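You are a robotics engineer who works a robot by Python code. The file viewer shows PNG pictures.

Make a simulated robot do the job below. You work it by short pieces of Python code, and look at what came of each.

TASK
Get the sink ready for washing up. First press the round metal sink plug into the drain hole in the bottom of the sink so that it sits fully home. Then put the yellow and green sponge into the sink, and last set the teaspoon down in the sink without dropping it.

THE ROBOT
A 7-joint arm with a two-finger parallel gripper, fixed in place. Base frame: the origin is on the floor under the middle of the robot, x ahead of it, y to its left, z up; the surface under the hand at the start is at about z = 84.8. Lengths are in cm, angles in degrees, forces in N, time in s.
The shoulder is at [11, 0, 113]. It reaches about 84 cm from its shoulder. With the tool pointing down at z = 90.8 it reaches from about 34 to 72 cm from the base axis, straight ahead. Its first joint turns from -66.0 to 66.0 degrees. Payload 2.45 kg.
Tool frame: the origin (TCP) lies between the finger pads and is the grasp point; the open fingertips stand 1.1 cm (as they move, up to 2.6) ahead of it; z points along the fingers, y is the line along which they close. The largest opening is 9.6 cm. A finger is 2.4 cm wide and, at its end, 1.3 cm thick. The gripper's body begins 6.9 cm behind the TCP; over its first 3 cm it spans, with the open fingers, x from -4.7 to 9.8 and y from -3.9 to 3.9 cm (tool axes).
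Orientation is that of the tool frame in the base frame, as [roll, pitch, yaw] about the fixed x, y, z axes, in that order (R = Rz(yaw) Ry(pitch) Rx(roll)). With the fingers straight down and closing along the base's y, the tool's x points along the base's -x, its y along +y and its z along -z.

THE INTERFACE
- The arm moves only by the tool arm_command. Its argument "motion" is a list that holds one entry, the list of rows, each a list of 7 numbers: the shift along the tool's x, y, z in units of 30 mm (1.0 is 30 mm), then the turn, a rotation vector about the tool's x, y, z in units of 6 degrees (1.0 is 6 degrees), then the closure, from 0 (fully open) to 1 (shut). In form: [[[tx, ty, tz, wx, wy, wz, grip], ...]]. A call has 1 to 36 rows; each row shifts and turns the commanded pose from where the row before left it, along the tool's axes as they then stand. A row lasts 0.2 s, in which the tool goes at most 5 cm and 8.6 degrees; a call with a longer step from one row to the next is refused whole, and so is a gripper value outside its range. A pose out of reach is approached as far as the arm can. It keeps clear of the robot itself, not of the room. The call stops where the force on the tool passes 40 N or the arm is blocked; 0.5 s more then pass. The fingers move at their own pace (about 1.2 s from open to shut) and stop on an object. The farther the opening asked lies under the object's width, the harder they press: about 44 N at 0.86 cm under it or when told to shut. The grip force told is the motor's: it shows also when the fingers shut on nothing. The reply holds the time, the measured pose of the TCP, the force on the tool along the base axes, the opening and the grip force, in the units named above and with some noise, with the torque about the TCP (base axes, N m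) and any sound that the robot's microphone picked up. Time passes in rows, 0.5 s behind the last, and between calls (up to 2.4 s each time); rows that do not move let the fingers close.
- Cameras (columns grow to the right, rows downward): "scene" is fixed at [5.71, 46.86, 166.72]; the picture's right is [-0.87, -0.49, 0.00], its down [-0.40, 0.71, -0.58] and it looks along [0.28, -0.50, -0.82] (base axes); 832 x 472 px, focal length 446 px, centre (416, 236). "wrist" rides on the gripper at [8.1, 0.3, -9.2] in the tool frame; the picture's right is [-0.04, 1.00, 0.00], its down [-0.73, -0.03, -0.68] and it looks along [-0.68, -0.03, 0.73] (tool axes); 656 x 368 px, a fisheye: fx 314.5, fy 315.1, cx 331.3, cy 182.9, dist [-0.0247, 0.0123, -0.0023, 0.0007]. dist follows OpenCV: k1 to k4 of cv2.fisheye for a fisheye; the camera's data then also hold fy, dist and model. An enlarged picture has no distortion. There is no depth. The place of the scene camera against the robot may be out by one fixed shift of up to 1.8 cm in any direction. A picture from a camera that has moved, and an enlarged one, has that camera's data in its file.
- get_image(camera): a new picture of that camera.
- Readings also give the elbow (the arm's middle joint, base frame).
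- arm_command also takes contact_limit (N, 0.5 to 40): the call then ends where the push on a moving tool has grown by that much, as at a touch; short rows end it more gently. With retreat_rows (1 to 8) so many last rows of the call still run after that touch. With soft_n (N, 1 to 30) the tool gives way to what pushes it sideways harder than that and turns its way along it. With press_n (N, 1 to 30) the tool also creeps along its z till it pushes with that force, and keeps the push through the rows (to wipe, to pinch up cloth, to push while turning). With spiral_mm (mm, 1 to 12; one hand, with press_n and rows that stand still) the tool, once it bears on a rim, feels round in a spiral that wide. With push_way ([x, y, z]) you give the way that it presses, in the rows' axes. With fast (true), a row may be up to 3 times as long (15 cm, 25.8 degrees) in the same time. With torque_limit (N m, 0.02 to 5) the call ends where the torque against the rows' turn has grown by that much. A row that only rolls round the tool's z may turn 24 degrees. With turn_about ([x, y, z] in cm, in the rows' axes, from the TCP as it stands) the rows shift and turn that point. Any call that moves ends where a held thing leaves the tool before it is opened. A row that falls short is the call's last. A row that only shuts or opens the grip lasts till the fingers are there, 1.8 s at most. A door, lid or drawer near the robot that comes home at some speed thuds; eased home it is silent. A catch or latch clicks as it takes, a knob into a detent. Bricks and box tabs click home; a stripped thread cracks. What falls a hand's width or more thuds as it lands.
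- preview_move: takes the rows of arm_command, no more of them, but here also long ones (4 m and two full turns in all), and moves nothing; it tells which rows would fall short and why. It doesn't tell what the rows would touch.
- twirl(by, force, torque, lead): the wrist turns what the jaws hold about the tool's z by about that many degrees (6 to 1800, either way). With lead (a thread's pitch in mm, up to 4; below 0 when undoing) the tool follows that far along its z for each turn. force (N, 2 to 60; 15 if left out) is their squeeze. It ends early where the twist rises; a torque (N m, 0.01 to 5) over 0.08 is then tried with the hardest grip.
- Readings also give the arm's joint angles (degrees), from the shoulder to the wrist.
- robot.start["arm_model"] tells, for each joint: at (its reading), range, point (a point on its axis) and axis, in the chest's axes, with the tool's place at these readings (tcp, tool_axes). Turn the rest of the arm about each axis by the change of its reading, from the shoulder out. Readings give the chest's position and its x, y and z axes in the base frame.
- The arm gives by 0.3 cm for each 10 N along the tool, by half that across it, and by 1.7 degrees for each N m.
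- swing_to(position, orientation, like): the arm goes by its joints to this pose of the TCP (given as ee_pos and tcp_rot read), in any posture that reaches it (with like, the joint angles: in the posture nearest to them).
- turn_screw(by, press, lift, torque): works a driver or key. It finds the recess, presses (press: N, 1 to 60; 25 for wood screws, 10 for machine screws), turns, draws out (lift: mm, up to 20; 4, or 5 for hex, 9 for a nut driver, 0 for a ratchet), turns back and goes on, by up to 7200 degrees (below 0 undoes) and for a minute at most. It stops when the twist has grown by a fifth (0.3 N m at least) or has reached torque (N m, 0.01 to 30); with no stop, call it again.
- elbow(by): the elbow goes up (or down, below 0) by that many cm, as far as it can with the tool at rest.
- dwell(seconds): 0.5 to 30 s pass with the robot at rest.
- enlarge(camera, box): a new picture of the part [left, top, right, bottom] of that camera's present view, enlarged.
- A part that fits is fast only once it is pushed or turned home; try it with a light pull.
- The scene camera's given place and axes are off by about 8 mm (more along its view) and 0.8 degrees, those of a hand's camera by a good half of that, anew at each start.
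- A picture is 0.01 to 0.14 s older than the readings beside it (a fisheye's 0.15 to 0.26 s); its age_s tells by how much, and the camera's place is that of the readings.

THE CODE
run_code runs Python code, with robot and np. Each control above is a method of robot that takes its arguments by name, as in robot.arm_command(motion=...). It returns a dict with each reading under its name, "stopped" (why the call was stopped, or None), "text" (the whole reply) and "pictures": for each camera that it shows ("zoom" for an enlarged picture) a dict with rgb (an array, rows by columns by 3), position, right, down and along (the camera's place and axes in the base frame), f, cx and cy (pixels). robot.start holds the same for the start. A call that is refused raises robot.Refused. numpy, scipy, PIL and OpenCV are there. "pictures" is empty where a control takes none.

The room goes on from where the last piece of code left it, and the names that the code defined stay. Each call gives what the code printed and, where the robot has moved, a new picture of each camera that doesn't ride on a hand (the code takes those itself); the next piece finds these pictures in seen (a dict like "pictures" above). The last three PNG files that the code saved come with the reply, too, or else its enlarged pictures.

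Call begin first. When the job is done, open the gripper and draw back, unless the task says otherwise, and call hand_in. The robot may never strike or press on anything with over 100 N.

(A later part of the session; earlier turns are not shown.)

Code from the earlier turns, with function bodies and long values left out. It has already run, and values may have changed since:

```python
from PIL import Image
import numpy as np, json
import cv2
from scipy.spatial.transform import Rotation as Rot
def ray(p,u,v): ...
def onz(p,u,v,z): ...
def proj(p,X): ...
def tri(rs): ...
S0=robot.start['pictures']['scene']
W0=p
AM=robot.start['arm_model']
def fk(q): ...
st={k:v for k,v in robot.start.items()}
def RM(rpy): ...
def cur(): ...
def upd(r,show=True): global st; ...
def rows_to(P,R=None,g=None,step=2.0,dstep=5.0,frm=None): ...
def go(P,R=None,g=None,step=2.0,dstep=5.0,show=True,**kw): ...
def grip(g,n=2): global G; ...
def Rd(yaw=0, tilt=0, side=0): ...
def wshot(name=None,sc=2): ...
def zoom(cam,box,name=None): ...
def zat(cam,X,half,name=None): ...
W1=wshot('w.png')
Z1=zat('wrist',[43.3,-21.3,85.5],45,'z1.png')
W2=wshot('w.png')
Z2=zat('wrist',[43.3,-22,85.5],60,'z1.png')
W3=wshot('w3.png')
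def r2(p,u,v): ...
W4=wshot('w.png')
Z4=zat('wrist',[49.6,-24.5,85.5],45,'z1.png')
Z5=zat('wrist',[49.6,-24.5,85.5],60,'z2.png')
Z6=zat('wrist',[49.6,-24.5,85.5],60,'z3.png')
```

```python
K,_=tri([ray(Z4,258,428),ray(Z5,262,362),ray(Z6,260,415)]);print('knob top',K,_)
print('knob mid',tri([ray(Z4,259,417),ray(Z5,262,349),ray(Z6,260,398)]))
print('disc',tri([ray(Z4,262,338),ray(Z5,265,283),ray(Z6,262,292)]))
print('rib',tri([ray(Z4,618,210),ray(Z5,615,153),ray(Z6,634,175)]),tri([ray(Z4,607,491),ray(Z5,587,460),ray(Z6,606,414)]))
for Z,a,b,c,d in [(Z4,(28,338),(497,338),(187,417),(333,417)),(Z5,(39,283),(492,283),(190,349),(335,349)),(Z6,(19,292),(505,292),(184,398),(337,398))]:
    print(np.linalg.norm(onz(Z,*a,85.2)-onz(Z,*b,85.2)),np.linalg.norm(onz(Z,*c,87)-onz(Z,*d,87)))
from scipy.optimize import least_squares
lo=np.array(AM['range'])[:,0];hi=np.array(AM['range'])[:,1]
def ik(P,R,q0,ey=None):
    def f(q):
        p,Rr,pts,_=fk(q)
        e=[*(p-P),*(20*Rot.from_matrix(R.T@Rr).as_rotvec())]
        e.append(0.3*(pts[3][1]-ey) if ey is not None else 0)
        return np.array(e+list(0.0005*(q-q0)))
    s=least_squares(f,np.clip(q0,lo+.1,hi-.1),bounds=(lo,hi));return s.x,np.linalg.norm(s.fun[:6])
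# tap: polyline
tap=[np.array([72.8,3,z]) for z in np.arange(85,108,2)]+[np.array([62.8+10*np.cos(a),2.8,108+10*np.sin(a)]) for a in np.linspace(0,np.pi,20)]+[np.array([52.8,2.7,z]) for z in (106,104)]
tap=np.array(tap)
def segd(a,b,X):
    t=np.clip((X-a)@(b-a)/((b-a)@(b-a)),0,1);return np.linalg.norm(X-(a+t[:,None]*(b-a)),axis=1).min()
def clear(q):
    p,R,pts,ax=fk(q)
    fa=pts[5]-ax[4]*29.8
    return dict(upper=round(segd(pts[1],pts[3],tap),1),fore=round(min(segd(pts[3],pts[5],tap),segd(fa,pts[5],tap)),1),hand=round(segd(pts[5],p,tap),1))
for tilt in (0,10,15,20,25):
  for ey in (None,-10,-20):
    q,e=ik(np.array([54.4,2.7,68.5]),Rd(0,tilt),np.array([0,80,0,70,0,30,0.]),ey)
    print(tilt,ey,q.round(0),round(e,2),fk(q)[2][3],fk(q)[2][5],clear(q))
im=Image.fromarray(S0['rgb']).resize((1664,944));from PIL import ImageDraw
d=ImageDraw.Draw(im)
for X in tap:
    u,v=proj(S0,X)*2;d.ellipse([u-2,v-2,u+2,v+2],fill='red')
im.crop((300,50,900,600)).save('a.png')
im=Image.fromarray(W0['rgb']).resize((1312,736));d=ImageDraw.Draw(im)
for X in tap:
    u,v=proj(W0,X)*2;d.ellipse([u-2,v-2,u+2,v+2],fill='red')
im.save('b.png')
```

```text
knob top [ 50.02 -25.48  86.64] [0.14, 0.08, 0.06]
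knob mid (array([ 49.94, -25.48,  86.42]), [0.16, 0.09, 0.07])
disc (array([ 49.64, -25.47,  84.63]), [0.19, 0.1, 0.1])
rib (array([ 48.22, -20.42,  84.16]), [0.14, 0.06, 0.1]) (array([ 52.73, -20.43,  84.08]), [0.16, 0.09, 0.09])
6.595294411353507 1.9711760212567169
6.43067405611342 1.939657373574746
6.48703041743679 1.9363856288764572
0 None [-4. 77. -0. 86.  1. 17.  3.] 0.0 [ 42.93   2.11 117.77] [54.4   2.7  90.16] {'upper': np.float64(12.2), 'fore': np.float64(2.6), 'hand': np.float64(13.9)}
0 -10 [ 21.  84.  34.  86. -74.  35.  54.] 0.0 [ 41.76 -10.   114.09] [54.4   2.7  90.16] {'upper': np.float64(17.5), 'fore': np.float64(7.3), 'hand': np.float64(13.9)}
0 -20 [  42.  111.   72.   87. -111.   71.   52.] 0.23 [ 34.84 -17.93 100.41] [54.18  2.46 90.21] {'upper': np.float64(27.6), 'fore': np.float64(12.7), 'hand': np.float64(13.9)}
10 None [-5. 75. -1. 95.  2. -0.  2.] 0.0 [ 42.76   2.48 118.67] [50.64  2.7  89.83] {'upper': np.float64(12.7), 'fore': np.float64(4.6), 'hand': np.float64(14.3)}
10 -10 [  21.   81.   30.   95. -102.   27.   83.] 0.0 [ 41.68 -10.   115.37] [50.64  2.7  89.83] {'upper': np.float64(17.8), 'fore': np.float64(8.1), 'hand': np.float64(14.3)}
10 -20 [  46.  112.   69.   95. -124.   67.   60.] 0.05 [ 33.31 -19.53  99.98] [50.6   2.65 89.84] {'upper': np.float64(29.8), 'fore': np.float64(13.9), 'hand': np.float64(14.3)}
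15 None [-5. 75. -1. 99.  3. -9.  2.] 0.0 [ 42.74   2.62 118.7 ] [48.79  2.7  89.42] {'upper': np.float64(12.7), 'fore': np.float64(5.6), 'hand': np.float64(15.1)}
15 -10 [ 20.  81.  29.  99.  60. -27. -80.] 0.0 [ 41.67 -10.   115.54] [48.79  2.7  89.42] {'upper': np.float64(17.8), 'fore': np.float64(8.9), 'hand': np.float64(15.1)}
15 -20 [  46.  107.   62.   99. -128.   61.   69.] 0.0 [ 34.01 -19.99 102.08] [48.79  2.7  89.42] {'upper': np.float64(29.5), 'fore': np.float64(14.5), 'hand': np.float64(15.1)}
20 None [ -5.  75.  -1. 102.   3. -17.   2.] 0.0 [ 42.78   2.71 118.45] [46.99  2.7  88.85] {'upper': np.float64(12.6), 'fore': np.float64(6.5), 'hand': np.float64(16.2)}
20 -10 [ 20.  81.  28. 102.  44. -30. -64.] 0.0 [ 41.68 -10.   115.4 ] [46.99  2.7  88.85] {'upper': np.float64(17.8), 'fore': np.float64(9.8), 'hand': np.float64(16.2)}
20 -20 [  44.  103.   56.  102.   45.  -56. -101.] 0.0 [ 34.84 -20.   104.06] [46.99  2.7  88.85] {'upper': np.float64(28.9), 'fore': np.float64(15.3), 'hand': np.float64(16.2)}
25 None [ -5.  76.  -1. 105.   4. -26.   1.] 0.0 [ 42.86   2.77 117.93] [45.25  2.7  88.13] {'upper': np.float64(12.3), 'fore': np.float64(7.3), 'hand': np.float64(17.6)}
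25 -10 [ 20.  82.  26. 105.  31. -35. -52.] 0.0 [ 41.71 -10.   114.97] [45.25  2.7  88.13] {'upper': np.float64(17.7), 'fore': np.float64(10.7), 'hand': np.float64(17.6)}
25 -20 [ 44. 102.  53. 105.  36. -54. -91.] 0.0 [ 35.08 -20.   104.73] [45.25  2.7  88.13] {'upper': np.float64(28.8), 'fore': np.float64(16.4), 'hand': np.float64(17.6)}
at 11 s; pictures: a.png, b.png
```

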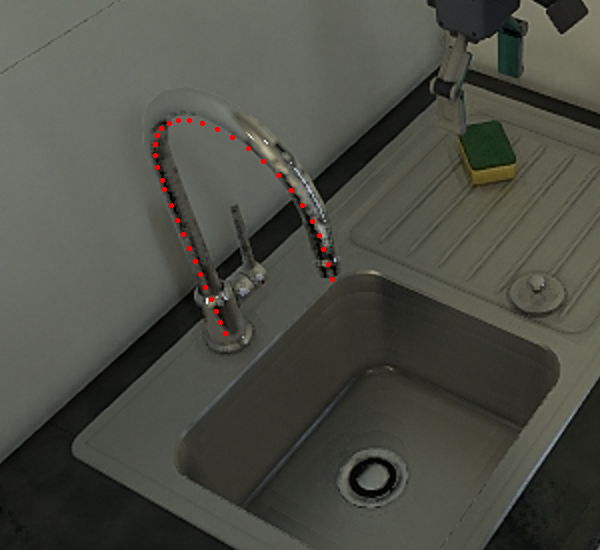

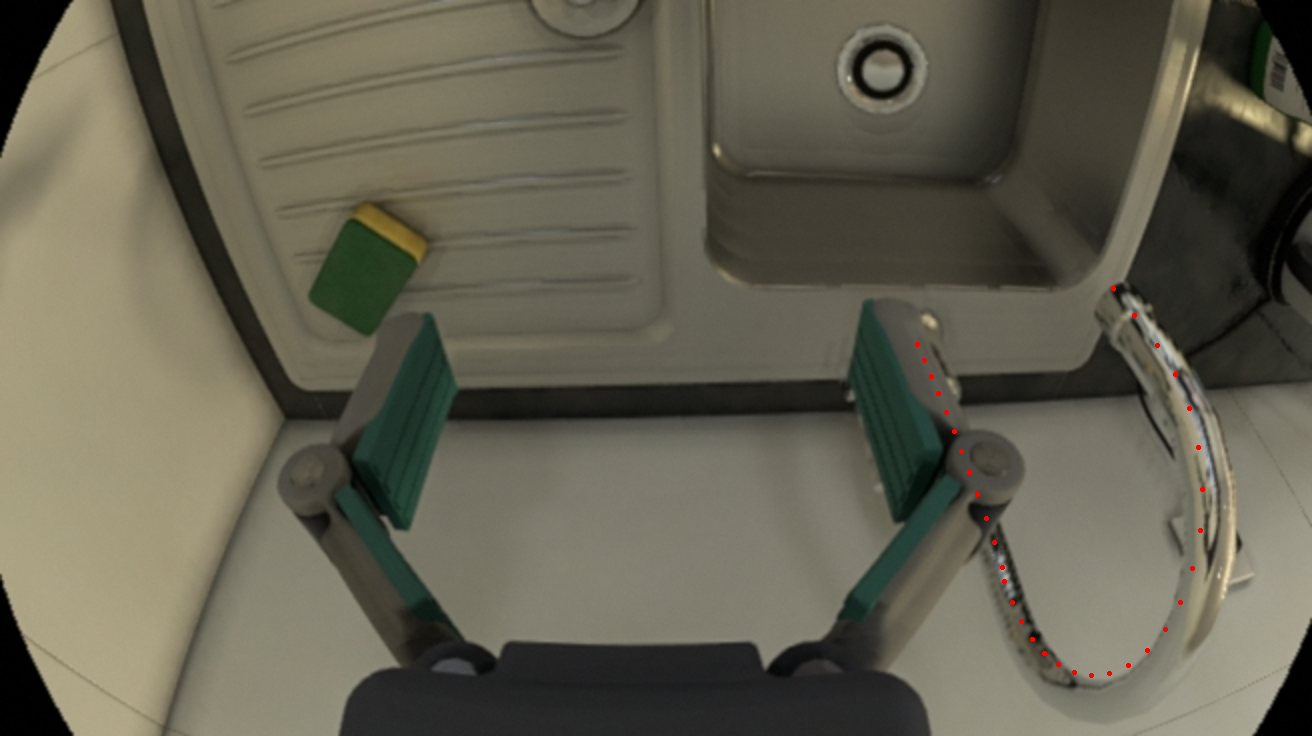

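```python
def zobs(X,half,name):
    Z=zat('wrist',X,half,name); Z=dict(Z); Z['tcp']=cur(); return Z
for Z,(P,r) in zip((Z4,Z5,Z6),[([43.85,-23.65,102.92],[179.7,0.2,180.0]),([51.19,-24.43,96.77],[-179.8,-0.4,179.9]),([43.03,-24.68,93.17],[179.9,0.1,180.0])]):
    Z['tcp']=(np.array(P),RM(r))
C=np.array([49.8,-24,85])
go([50,-29,96],Rd(90,0),dstep=8)
Z7=zobs(C,70,'z1.png')
go([53,-25,96],Rd(160,0),dstep=8)
Z8=zobs(C,70,'z2.png')
go([50,-25,96],Rd(40,0),dstep=8)
go([50,-22,96],Rd(-80,0),dstep=8)
Z9=zobs(C,70,'z3.png')
```

```text
t 14.1 pos [49.91, -29.05, 96.02] rot [179.9, 0.1, -90.1] F [0.0, -0.4, 0.0] T [0.02, 0.0, 0.0] w 9.61 ff 0.1 q [52.1, 45.2, 23.4, 87.1, -21.0, 52.2, -111.8] elb [26.99, -18.55, 133.68]  
    ["joints allow a turn about the tool's z of: [340.0, -70.0]"]
t 16.3 pos [53.01, -25.05, 95.98] rot [179.9, -0.4, -19.7] F [-0.5, -0.6, 0.0] T [-0.02, 0.03, -0.01] w 9.61 ff 0.1 q [55.4, 49.4, 38.9, 86.9, -35.3, 55.9, -166.5] elb [27.07, -20.52, 132.06]  
    ["joints allow a turn about the tool's z of: [360.0, -10.0]"]
t 19.9 pos [49.78, -24.61, 96.13] rot [-179.7, -0.1, -140.5] F [0.5, 0.3, 0.0] T [0.03, 0.01, 0.02] w 9.61 ff 0.2 q [40.0, 39.7, 10.7, 94.3, -9.7, 46.7, -64.6] elb [28.76, -14.13, 135.82]  
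    ["joints allow a turn about the tool's z of: [290.0, -130.0]"]
t 23.4 pos [50.21, -22.14, 95.82] rot [-180.0, -0.4, 99.9] F [-0.2, 0.5, 0.0] T [-0.01, 0.04, -0.05] w 9.61 ff 0.1 q [17.8, 39.2, -16.4, 97.0, 14.7, 46.1, 39.0] elb [31.96, -7.36, 136.4]  
    ["joints allow a turn about the tool's z of: [170.0, -250.0]"]
at 23 s; pictures: scene, z1.png, z2.png, z3.png
```

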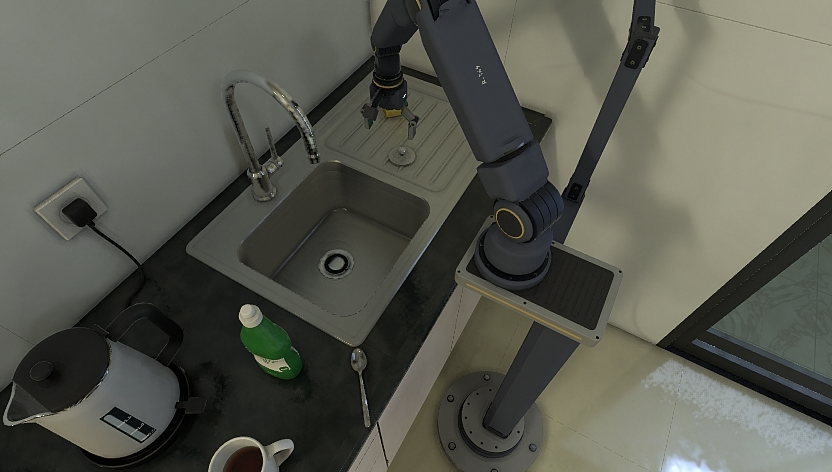

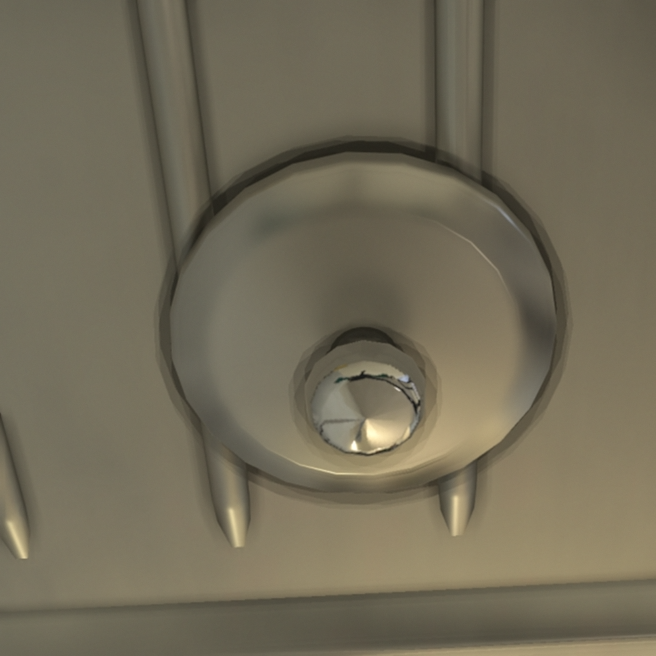

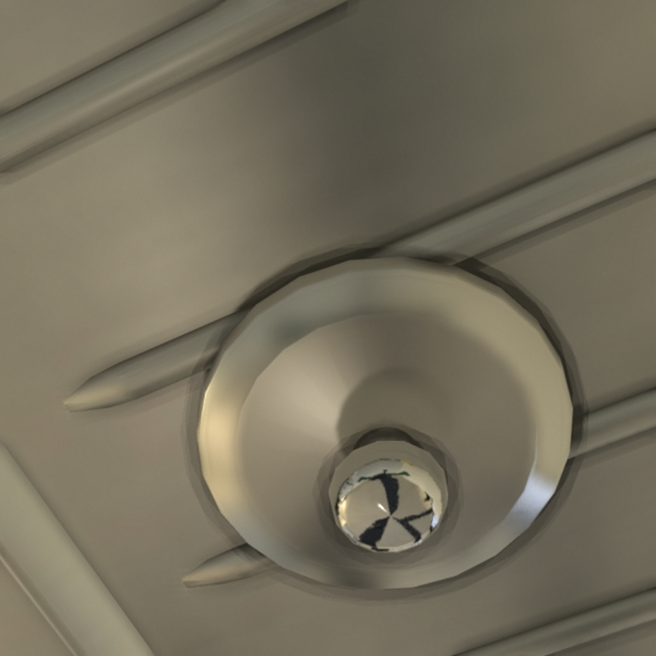

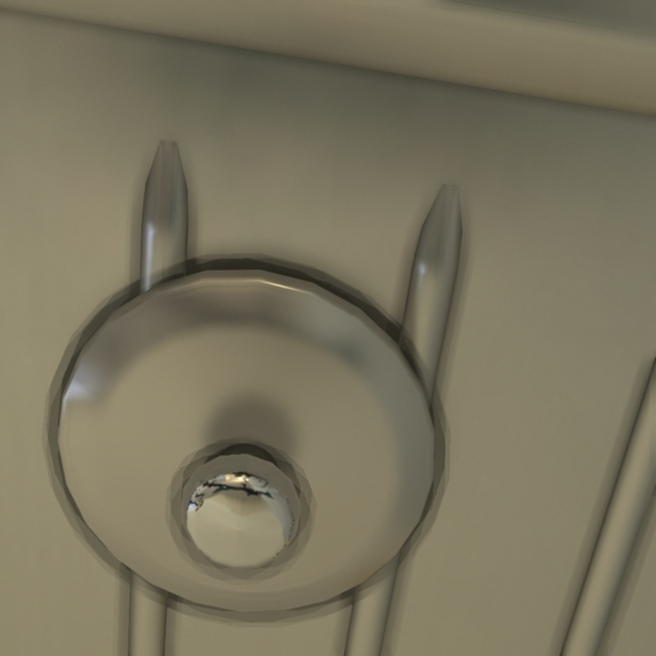

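```python
obs=[(Z4,[(258,428),(618,210),(607,491)]),(Z5,[(262,362),(615,153),(587,460)]),(Z6,[(260,415),(634,175),(606,414)]),
     (Z7,[(365,421),(457,535),(237,546)]),(Z8,[(390,514),(184,581),(65,405)]),(Z9,[(240,529),(168,141),(450,185)])]
def corr(p,c,Rt=None):
    Rt=p['tcp'][1] if Rt is None else Rt
    dR=Rt@Rot.from_rotvec(np.radians(c[3:6])).as_matrix()@Rt.T
    q=dict(p);q['position']=p['position']+Rt@c[:3]
    for k in('right','down','along'):q[k]=dR@p[k]
    return q
def f(x):
    e=[]
    for Z,uv in obs:
        q=corr(Z,x[:6])
        for i,(u,v) in enumerate(uv):
            o,d=ray(q,u,v);e+=list(np.cross(x[6+3*i:9+3*i]-o,d)/0.05)
    return np.array(e+list(x[:3]/0.4)+list(x[3:6]/0.5))
s=least_squares(f,np.r_[np.zeros(6),K,48.2,-20.4,84.1,52.7,-20.4,84.1])
print(s.x, np.sqrt(np.mean(s.fun[:-6]**2))*0.05)
print(np.sqrt(np.diag(np.linalg.inv(s.jac.T@s.jac))))
CAL=s.x[:6]
W0['tcp']=(np.array([46.65,-18.24,114.45]),RM([180,0,-179.9]));W1['tcp']=(None,RM([180,0,180]));W2['tcp']=(None,RM([180,0,-179.9]));W3['tcp']=(None,RM([-180.0, 9.8, -155.0]));W4['tcp']=(None,RM([179.7,.2,180]))
c=lambda p:corr(p,CAL)
print('drain',tri([r2(c(W0),882,69),r2(c(W1),948,161),r2(c(W2),993,296),r2(c(W3),740,147),r2(c(W4),975,146)]))
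print('spout',tri([r2(c(W0),1112,292),r2(c(W1),1232,541)]))
print('disc',tri([ray(c(Z4),262,338),ray(c(Z5),265,283),ray(c(Z6),262,292),ray(c(Z7),363,318),ray(c(Z8),387,423),ray(c(Z9),246,440)]))
```

```text
[  0.86   0.2    0.05  -0.41   1.12  -0.24  48.68 -25.05  86.5   46.92
 -20.01  83.71  51.39 -19.98  83.76] 0.05499273542856259
[0.09 0.08 0.4  0.18 0.21 0.23 0.02 0.02 0.41 0.03 0.03 0.41 0.03 0.03
 0.41]
drain (array([52.23,  2.76, 66.37]), [0.34, 0.33, 0.21, 0.18, 0.16])
spout (array([ 51.49,   2.99, 103.94]), [0.09, 0.09])
disc (array([ 48.67, -25.11,  83.59]), [0.12, 0.15, 0.18, 0.14, 0.04, 0.18])
at 23 s; pictures: none, as the robot has not moved
```

```python
def totool(p,P,R):
    q=dict(p);q['position']=R.T@(p['position']-P)
    for k in('right','down','along'):q[k]=R.T@p[k]
    return q
for pp in (W0,c(W0)):
    T=totool(pp,*W0['tcp'])
    for (u,v),y in [((429,314),-4.8),((457,388),-4.8),((868,299),4.8),((849,376),4.8)]:
        o,d=r2(T,u,v);print(o+d*(y-o[1])/d[1])
    print()
go([48.7,-25.05,94],Rd(0,0),dstep=8)
grip(0.65)
Wa=wshot('w.png');Wa['tcp']=cur()
Za=zoom('wrist',[250,110,410,270],'z1.png');Za['tcp']=cur()
zoom('scene',[360,100,450,180],'z2.png')
```

```text
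[ 0.51 -4.8   0.77]
[-1.79 -4.8   0.87]
[-0.32  4.8   1.84]
[-2.94  4.8   2.04]

[ 1.11 -4.8   1.6 ]
[-1.34 -4.8   1.78]
[1.35 4.8  1.23]
[-1.05  4.8   1.43]

t 25.9 pos [48.69, -25.11, 94.08] rot [-179.6, 0.0, -179.4] F [-0.2, -0.8, -0.2] T [0.0, 0.04, -0.01] w 9.61 ff 0.1 q [36.0, 40.4, 3.2, 96.9, -3.4, 42.6, -31.7] elb [29.56, -13.22, 135.57]  
    ["joints allow a turn about the tool's z of: [250.0, -170.0]"]
t 27.5 pos [48.69, -25.1, 94.08] rot [-179.7, 0.0, -179.8] F [-0.2, -0.4, 0.1] T [-0.02, -0.02, 0.0] w 3.32 ff 0.3 q [35.9, 40.4, 3.1, 96.9, -3.3, 42.6, -31.4] elb [29.56, -13.22, 135.57]  
    ['mean force: [0.01, 0.05, -0.06]', "joints allow a turn about the tool's z of: [250.0, -170.0]"]
at 28 s; pictures: scene, w.png, z1.png, z2.png
```

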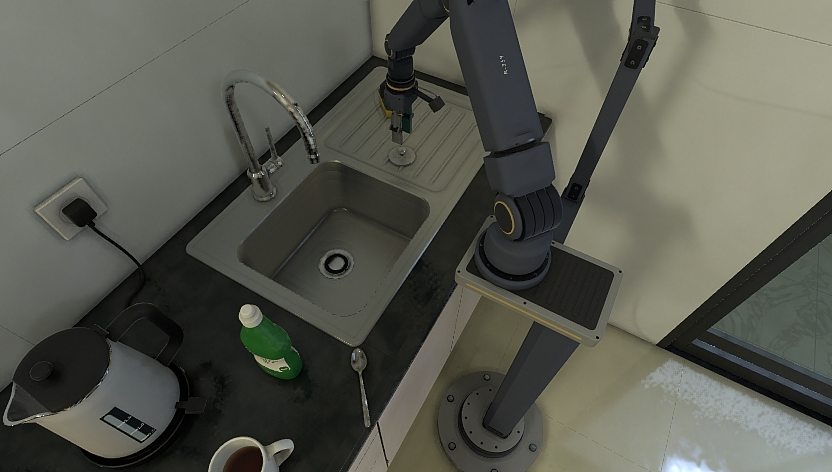

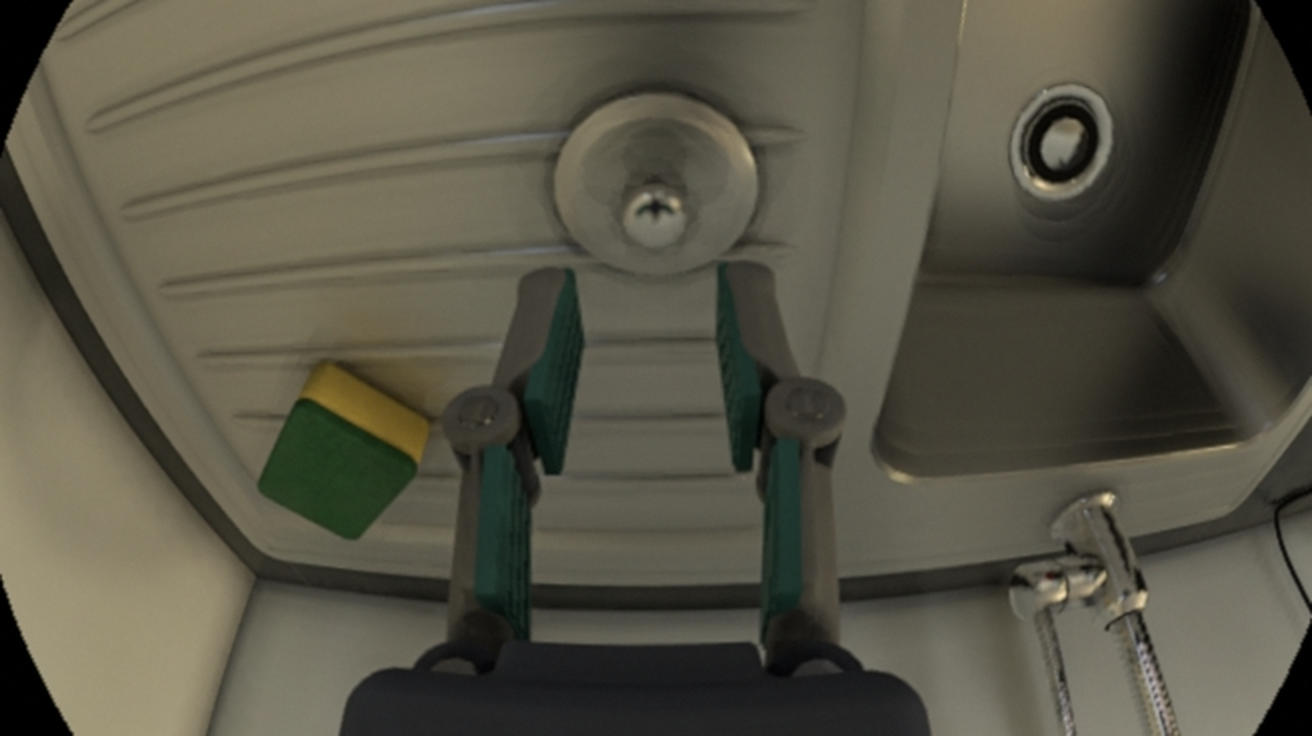

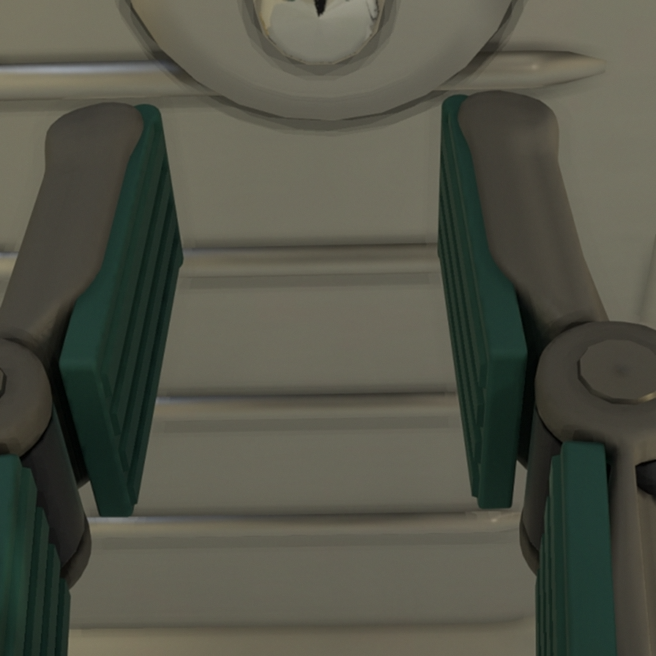

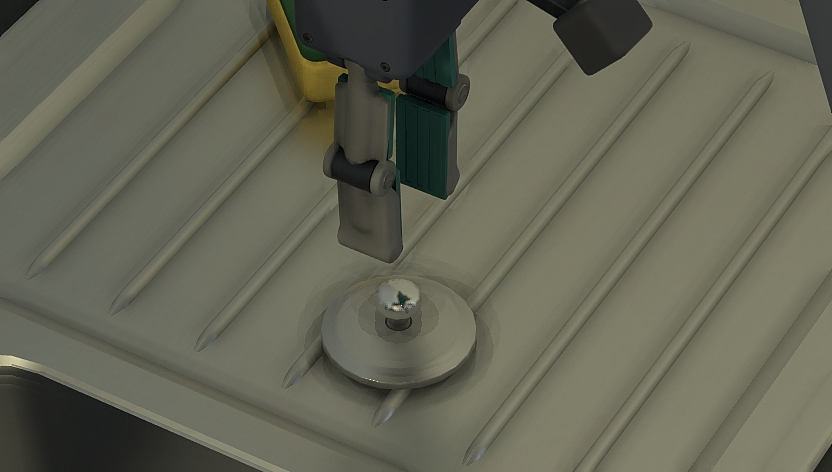

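```python
CAL[2]-=0.4
print(onz(c(Wa),655/2,220/2,86.9))
go([48.7,-25.05,90.3],Rd(0,0),step=1)
Zb=zoom('wrist',[260,90,400,230],'z1.png');Zb['tcp']=cur()
go([48.7,-25.05,86.8],Rd(0,0),step=0.15,contact_limit=2)
Zc=zoom('wrist',[260,90,400,230],'z2.png');Zc['tcp']=cur()
zoom('scene',[370,120,440,180],'z3.png')
```

```text
[ 48.76 -25.11  86.9 ]
t 28.7 pos [48.77, -25.19, 90.33] rot [179.9, -0.3, -179.7] F [0.8, 0.2, -0.9] T [-0.03, 0.02, 0.01] w 3.32 ff 0.1 q [35.8, 45.2, 2.9, 96.8, -3.4, 38.5, -31.4] elb [31.19, -14.28, 133.64]  
    ["joints allow a turn about the tool's z of: [250.0, -170.0]"]
t 32.6 pos [48.49, -24.95, 88.15] rot [179.7, 0.1, 179.9] F [0.3, -0.2, -0.2] T [-0.03, 0.02, 0.0] w 3.32 ff 0.0 q [35.8, 48.0, 2.9, 96.9, -3.3, 35.2, -31.1] elb [32.04, -15.17, 132.58] STOP stopped in row 17: the force on the tool changed by as much as was asked; the commanded pose now lies on the row's line, as far along as the tool got
    ["joints allow a turn about the tool's z of: [250.0, -170.0]", "stopped in row 17: the force on the tool changed by as much as was asked; the commanded pose now lies on the row's line, as far along as the tool got"]
at 33 s; pictures: scene, z1.png, z2.png, z3.png
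```

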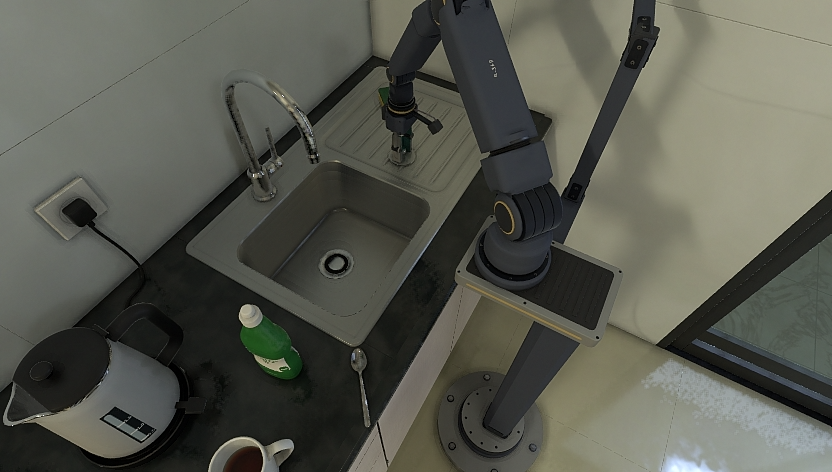

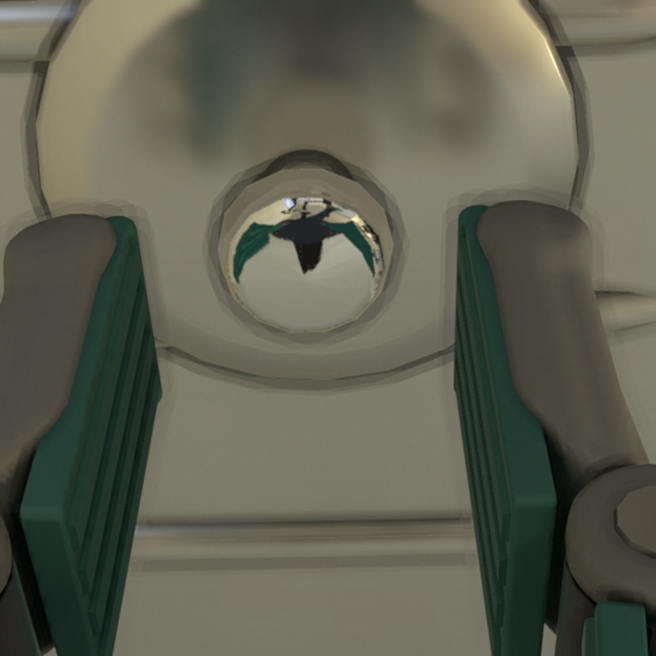

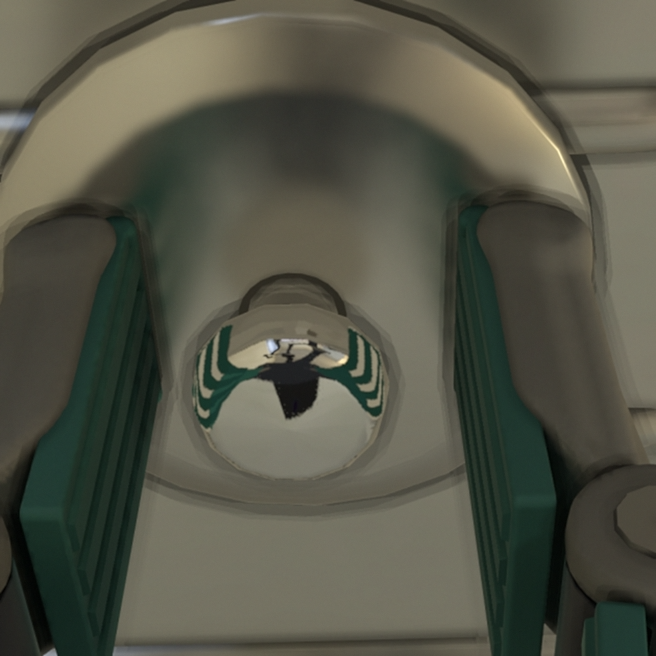

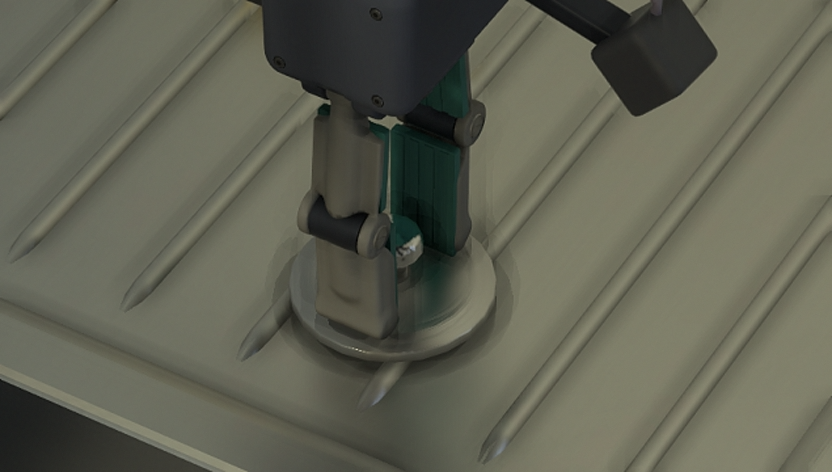

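```python
go([48.72,-25.07,88.25],Rd(0,0),step=0.2)
grip(1.0,4)
Zd=zoom('wrist',[260,90,400,230],'z1.png');Zd['tcp']=cur()
PG=cur()
go([48.72,-25.07,94],Rd(0,0),step=0.8)
Ze=zoom('wrist',[240,70,420,250],'z2.png');Ze['tcp']=cur()
zoom('scene',[370,110,440,180],'z3.png')
```

```text
t 33.4 pos [49.03, -25.16, 88.21] rot [-179.8, -0.1, 180.0] F [0.3, 0.1, 0.0] T [0.01, -0.05, -0.01] w 3.32 ff 0.1 q [35.1, 48.2, 2.4, 96.2, -3.5, 35.6, -30.5] elb [32.29, -14.54, 132.38]  
    ["joints allow a turn about the tool's z of: [250.0, -170.0]"]
t 35.1 pos [49.03, -25.15, 88.21] rot [-179.8, -0.1, 180.0] F [-1.4, 0.1, -0.8] T [0.02, -0.01, 0.01] w 1.99 ff 43.6 q [35.2, 48.2, 2.5, 96.2, -3.5, 35.6, -30.5] elb [32.29, -14.54, 132.38]  
    ['mean force: [0.23, -0.1, 0.0]', "joints allow a turn about the tool's z of: [250.0, -170.0]"]
t 37.2 pos [48.55, -24.98, 94.11] rot [-179.8, -0.1, 180.0] F [0.1, -0.5, -0.2] T [-0.02, 0.01, 0.03] w 1.99 ff 44.3 q [35.6, 40.3, 2.9, 97.3, -3.1, 42.4, -31.1] elb [29.9, -13.53, 135.67]  
    ["joints allow a turn about the tool's z of: [250.0, -170.0]"]
at 37 s; pictures: scene, z1.png, z2.png, z3.png
```

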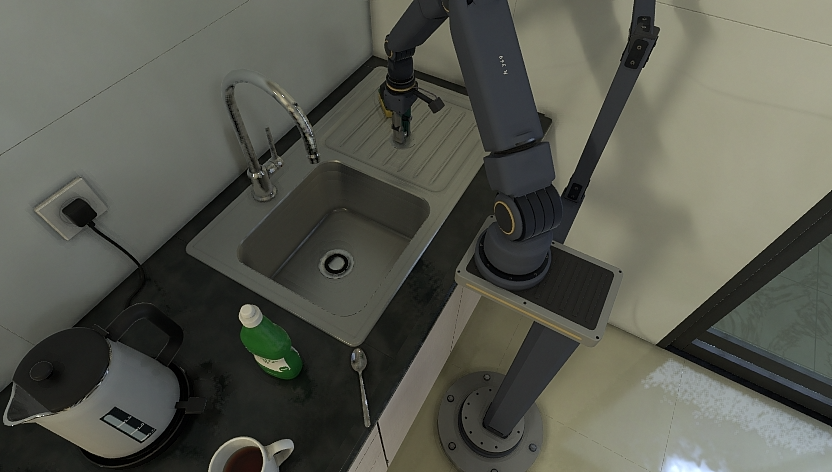

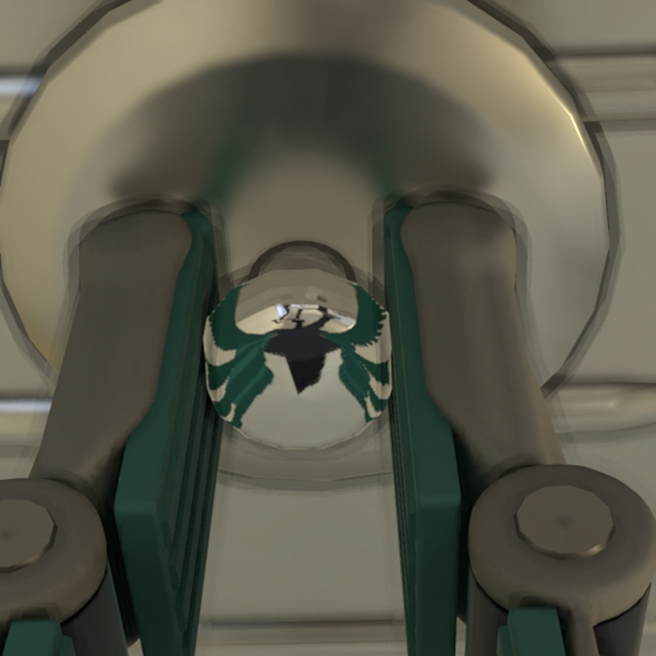

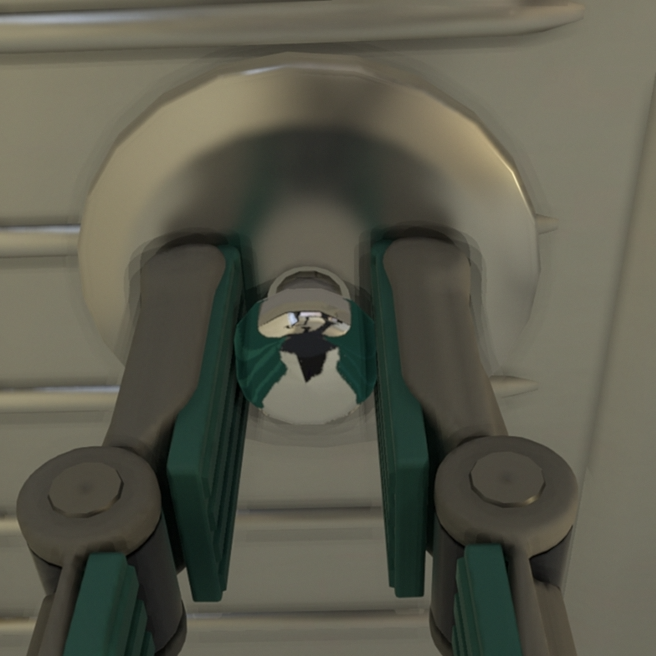

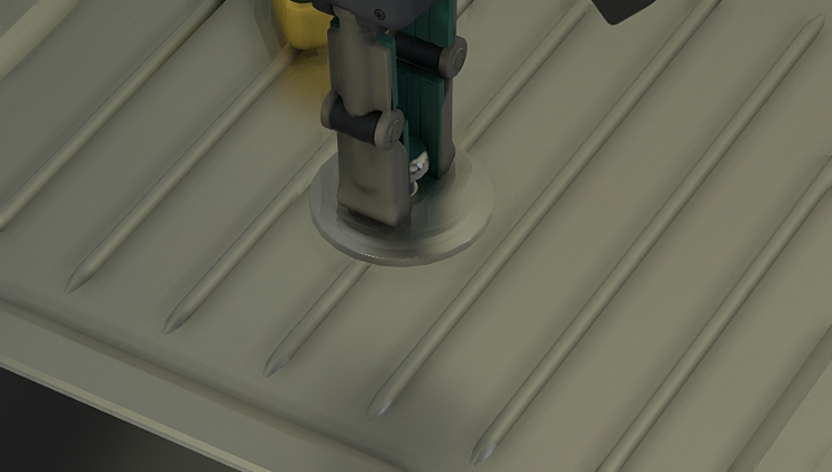

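```python
tap=np.array([np.array([71.5,3,z]) for z in np.arange(85,110,2)]+[np.array([61.5+10*np.cos(a),3,110+10*np.sin(a)]) for a in np.linspace(0,np.pi,20)]+[np.array([51.5,3,z]) for z in (108,106,104.3)])
go([48,-8,94],Rd(0,0),step=1.5)
print(clear(st['joint angles']))
upd(robot.elbow(by=-6))
print(clear(st['joint angles']))
Wb=wshot('w.png');Wb['tcp']=cur()
Zf=zobs([52.3,2.8,67],45,'z1.png')
```

```text
t 40.0 pos [48.07, -7.92, 93.99] rot [179.8, 0.3, 179.8] F [0.0, 0.7, -0.1] T [0.0, 0.02, -0.05] w 1.99 ff 44.1 q [14.7, 31.6, 3.0, 115.3, -2.3, 33.0, -10.0] elb [29.65, -5.08, 139.11]  
    ["joints allow a turn about the tool's z of: [240.0, -210.0]"]
{'upper': np.float64(33.5), 'fore': np.float64(12.0), 'hand': np.float64(11.5)}
t 41.7 pos [48.1, -7.95, 94.01] rot [179.8, 0.3, 179.8] F [0.3, -0.4, -1.0] T [0.05, 0.0, 0.02] w 1.99 ff 44.3 q [56.8, 48.8, 59.1, 115.3, -56.1, 50.6, 34.4] elb [26.69, -19.72, 133.16]  
{'upper': np.float64(36.8), 'fore': np.float64(12.0), 'hand': np.float64(11.6)}
at 42 s; pictures: scene, w.png, z1.png
```

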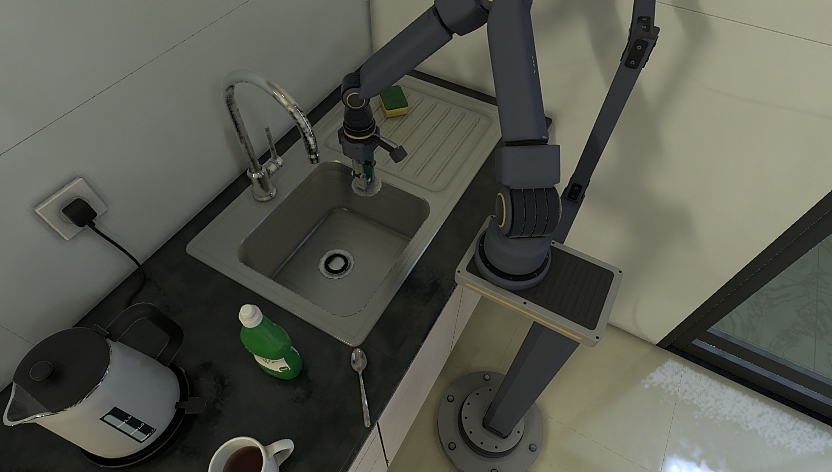

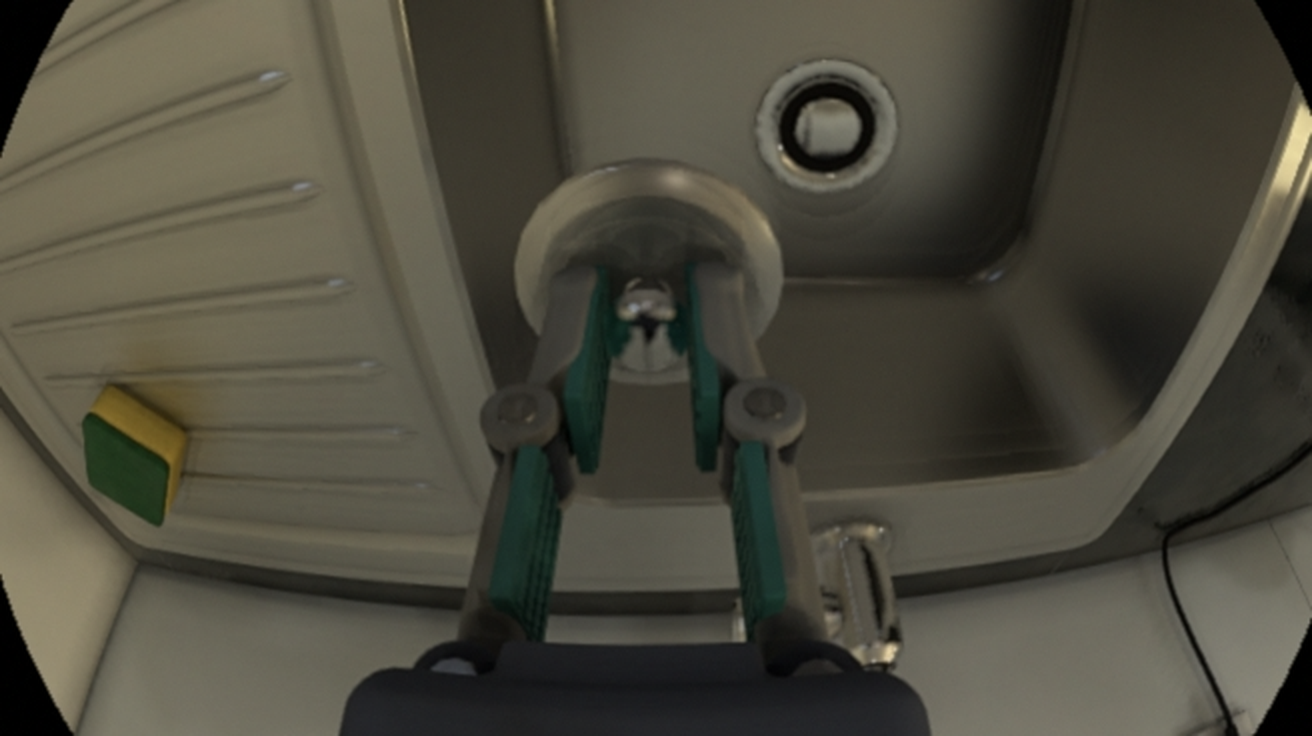

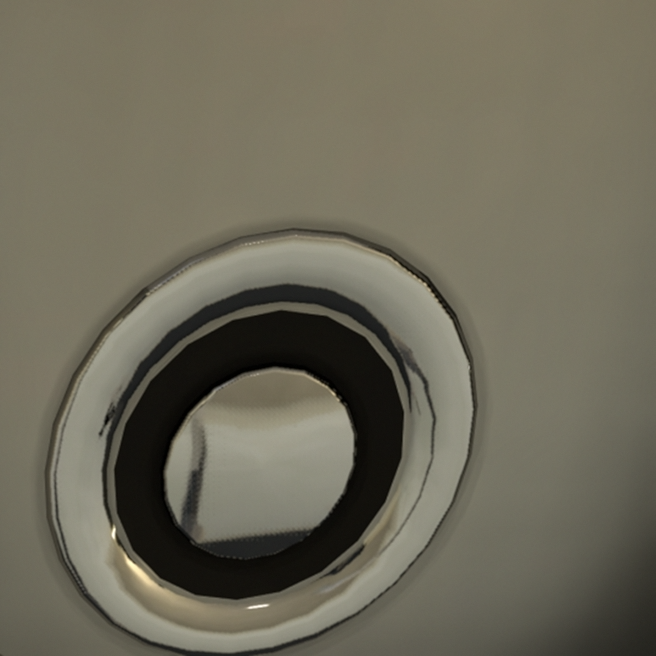

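```python
for P in ([48,-7,86],[48.5,-6,79]):
    r=go(P,Rd(0,0),step=1.0,contact_limit=8)
    print(clear(st['joint angles']))
    if r['stopped']:break
Wc=wshot('w.png');Wc['tcp']=cur()
Zg=zobs([52.3,2.8,67],70,'z1.png')
```

```text
t 45.4 pos [47.74, -6.98, 85.71] rot [180.0, -0.2, -179.7] F [0.3, 0.0, -0.5] T [-0.04, 0.01, 0.04] w 1.99 ff 43.6 q [46.3, 55.5, 45.0, 115.1, -65.1, 40.0, 41.9] elb [31.7, -18.52, 129.62]  
    ["joints allow a turn about the tool's z of: [240.0, -220.0]"]
{'upper': np.float64(33.1), 'fore': np.float64(10.7), 'hand': np.float64(10.6)}
t 48.5 pos [48.53, -6.13, 79.13] rot [179.9, 0.0, -179.9] F [0.5, -0.1, -0.6] T [0.01, 0.0, -0.04] w 1.99 ff 44.2 q [39.1, 64.4, 37.0, 110.3, -74.1, 34.3, 49.9] elb [35.69, -17.77, 124.84]  
    ["joints allow a turn about the tool's z of: [240.0, -220.0]"]
{'upper': np.float64(28.7), 'fore': np.float64(10.1), 'hand': np.float64(10.1)}
at 48 s; pictures: scene, w.png, z1.png
```

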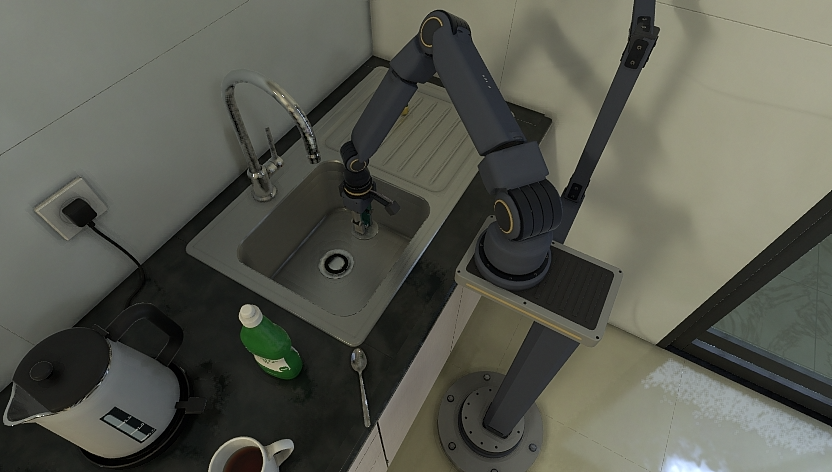

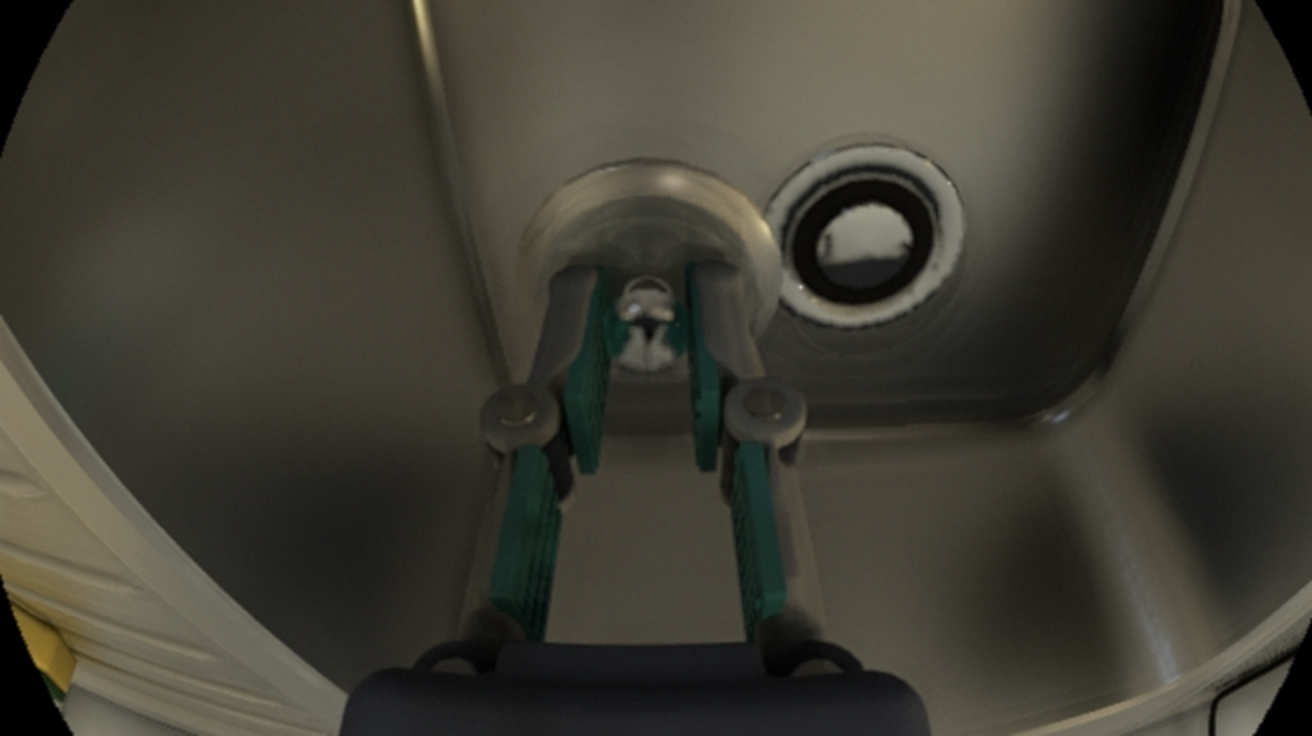

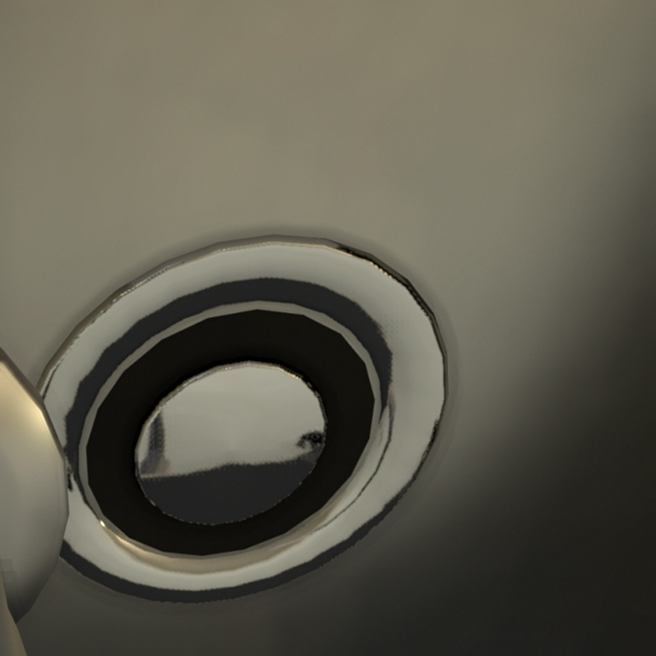

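```python
r=go([53,-4.5,74],Rd(0,0),step=1.0,contact_limit=8);print(clear(st['joint angles']))
Zh=zobs([52.6,2.8,67],80,'z1.png')
def darkring(Z):
    g=Z['rgb'].astype(float).mean(2)
    m=(cv2.GaussianBlur(g,(0,0),1)<38).astype(np.uint8)
    m=cv2.morphologyEx(m,cv2.MORPH_OPEN,np.ones((5,5),np.uint8))
    cs,_=cv2.findContours(m,cv2.RETR_EXTERNAL,cv2.CHAIN_APPROX_NONE)
    u,v=proj(c(Z),[52.3,2.8,66.8])
    cs=[k for k in cs if cv2.pointPolygonTest(cv2.convexHull(k),(float(u),float(v)),False)>0]
    k=cv2.convexHull(max(cs,key=cv2.contourArea))[:,0,:].astype(float)
    return k
rings=[(Z,darkring(Z)) for Z in (Zf,Zg,Zh)]
def fc(x,rings):
    e=[]
    for Z,k in rings:
        q=c(Z)
        e+=[np.linalg.norm((onz(q,u,v,x[2])-x[:3]))-x[3] for u,v in k]
    return np.array(e)
s=least_squares(fc,[52.3,2.8,66.8,2.8],args=(rings,),loss='soft_l1',f_scale=0.05);print(s.x,np.std(s.fun))
zz=s.x[2]
for rr in rings:
    t=least_squares(lambda y:fc([y[0],y[1],zz,y[2]],[rr]),[52.3,2.8,2.8],loss='soft_l1',f_scale=0.05);print(t.x,np.std(t.fun))
outer=[(Zf,[(295,229),(478,400),(46,490),(145,292),(435,285),(420,555),(85,600)]),(Zg,[(275,237),(450,385),(200,603),(120,290),(400,272),(370,545),(70,565)])]
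s2=least_squares(fc,[52.3,2.8,66.8,4],args=(outer,));print(s2.x,np.std(s2.fun))
# plug in tool frame
T=totool(c(Ze),*Ze['tcp'])
pe=[(78,250),(100,170),(180,92),(310,55),(440,88),(520,170),(540,250),(100,330),(520,325),(310,447)]
t=least_squares(lambda x:[np.linalg.norm(onz(T,u,v,x[2])[:2]-x[:2])-3.3 for u,v in pe],[0.3,0,3]);print('plug',t.x,np.std(t.fun))
```

```text
t 51.8 pos [53.11, -4.49, 74.15] rot [179.9, 0.0, -179.9] F [0.1, -0.3, 0.1] T [-0.02, 0.03, 0.04] w 1.99 ff 43.9 q [33.2, 75.1, 36.3, 95.9, -73.1, 36.8, 46.6] elb [38.18, -16.12, 118.85]  
    ["joints allow a turn about the tool's z of: [230.0, -220.0]"]
{'upper': np.float64(24.1), 'fore': np.float64(10.5), 'hand': np.float64(11.5)}
[52.75  2.66 66.95  3.13] 0.12188124001511969
[52.64  2.83  3.12] 0.0146333106388419
[52.71  2.61  3.09] 0.01770898870655029
[52.9   2.59  3.19] 0.015768317945151895
[52.62  2.76 67.13  4.61] 0.08316195771713512
plug [ 0.34 -0.06  3.05] 0.030090873702072266
at 52 s; pictures: scene, z1.png
```

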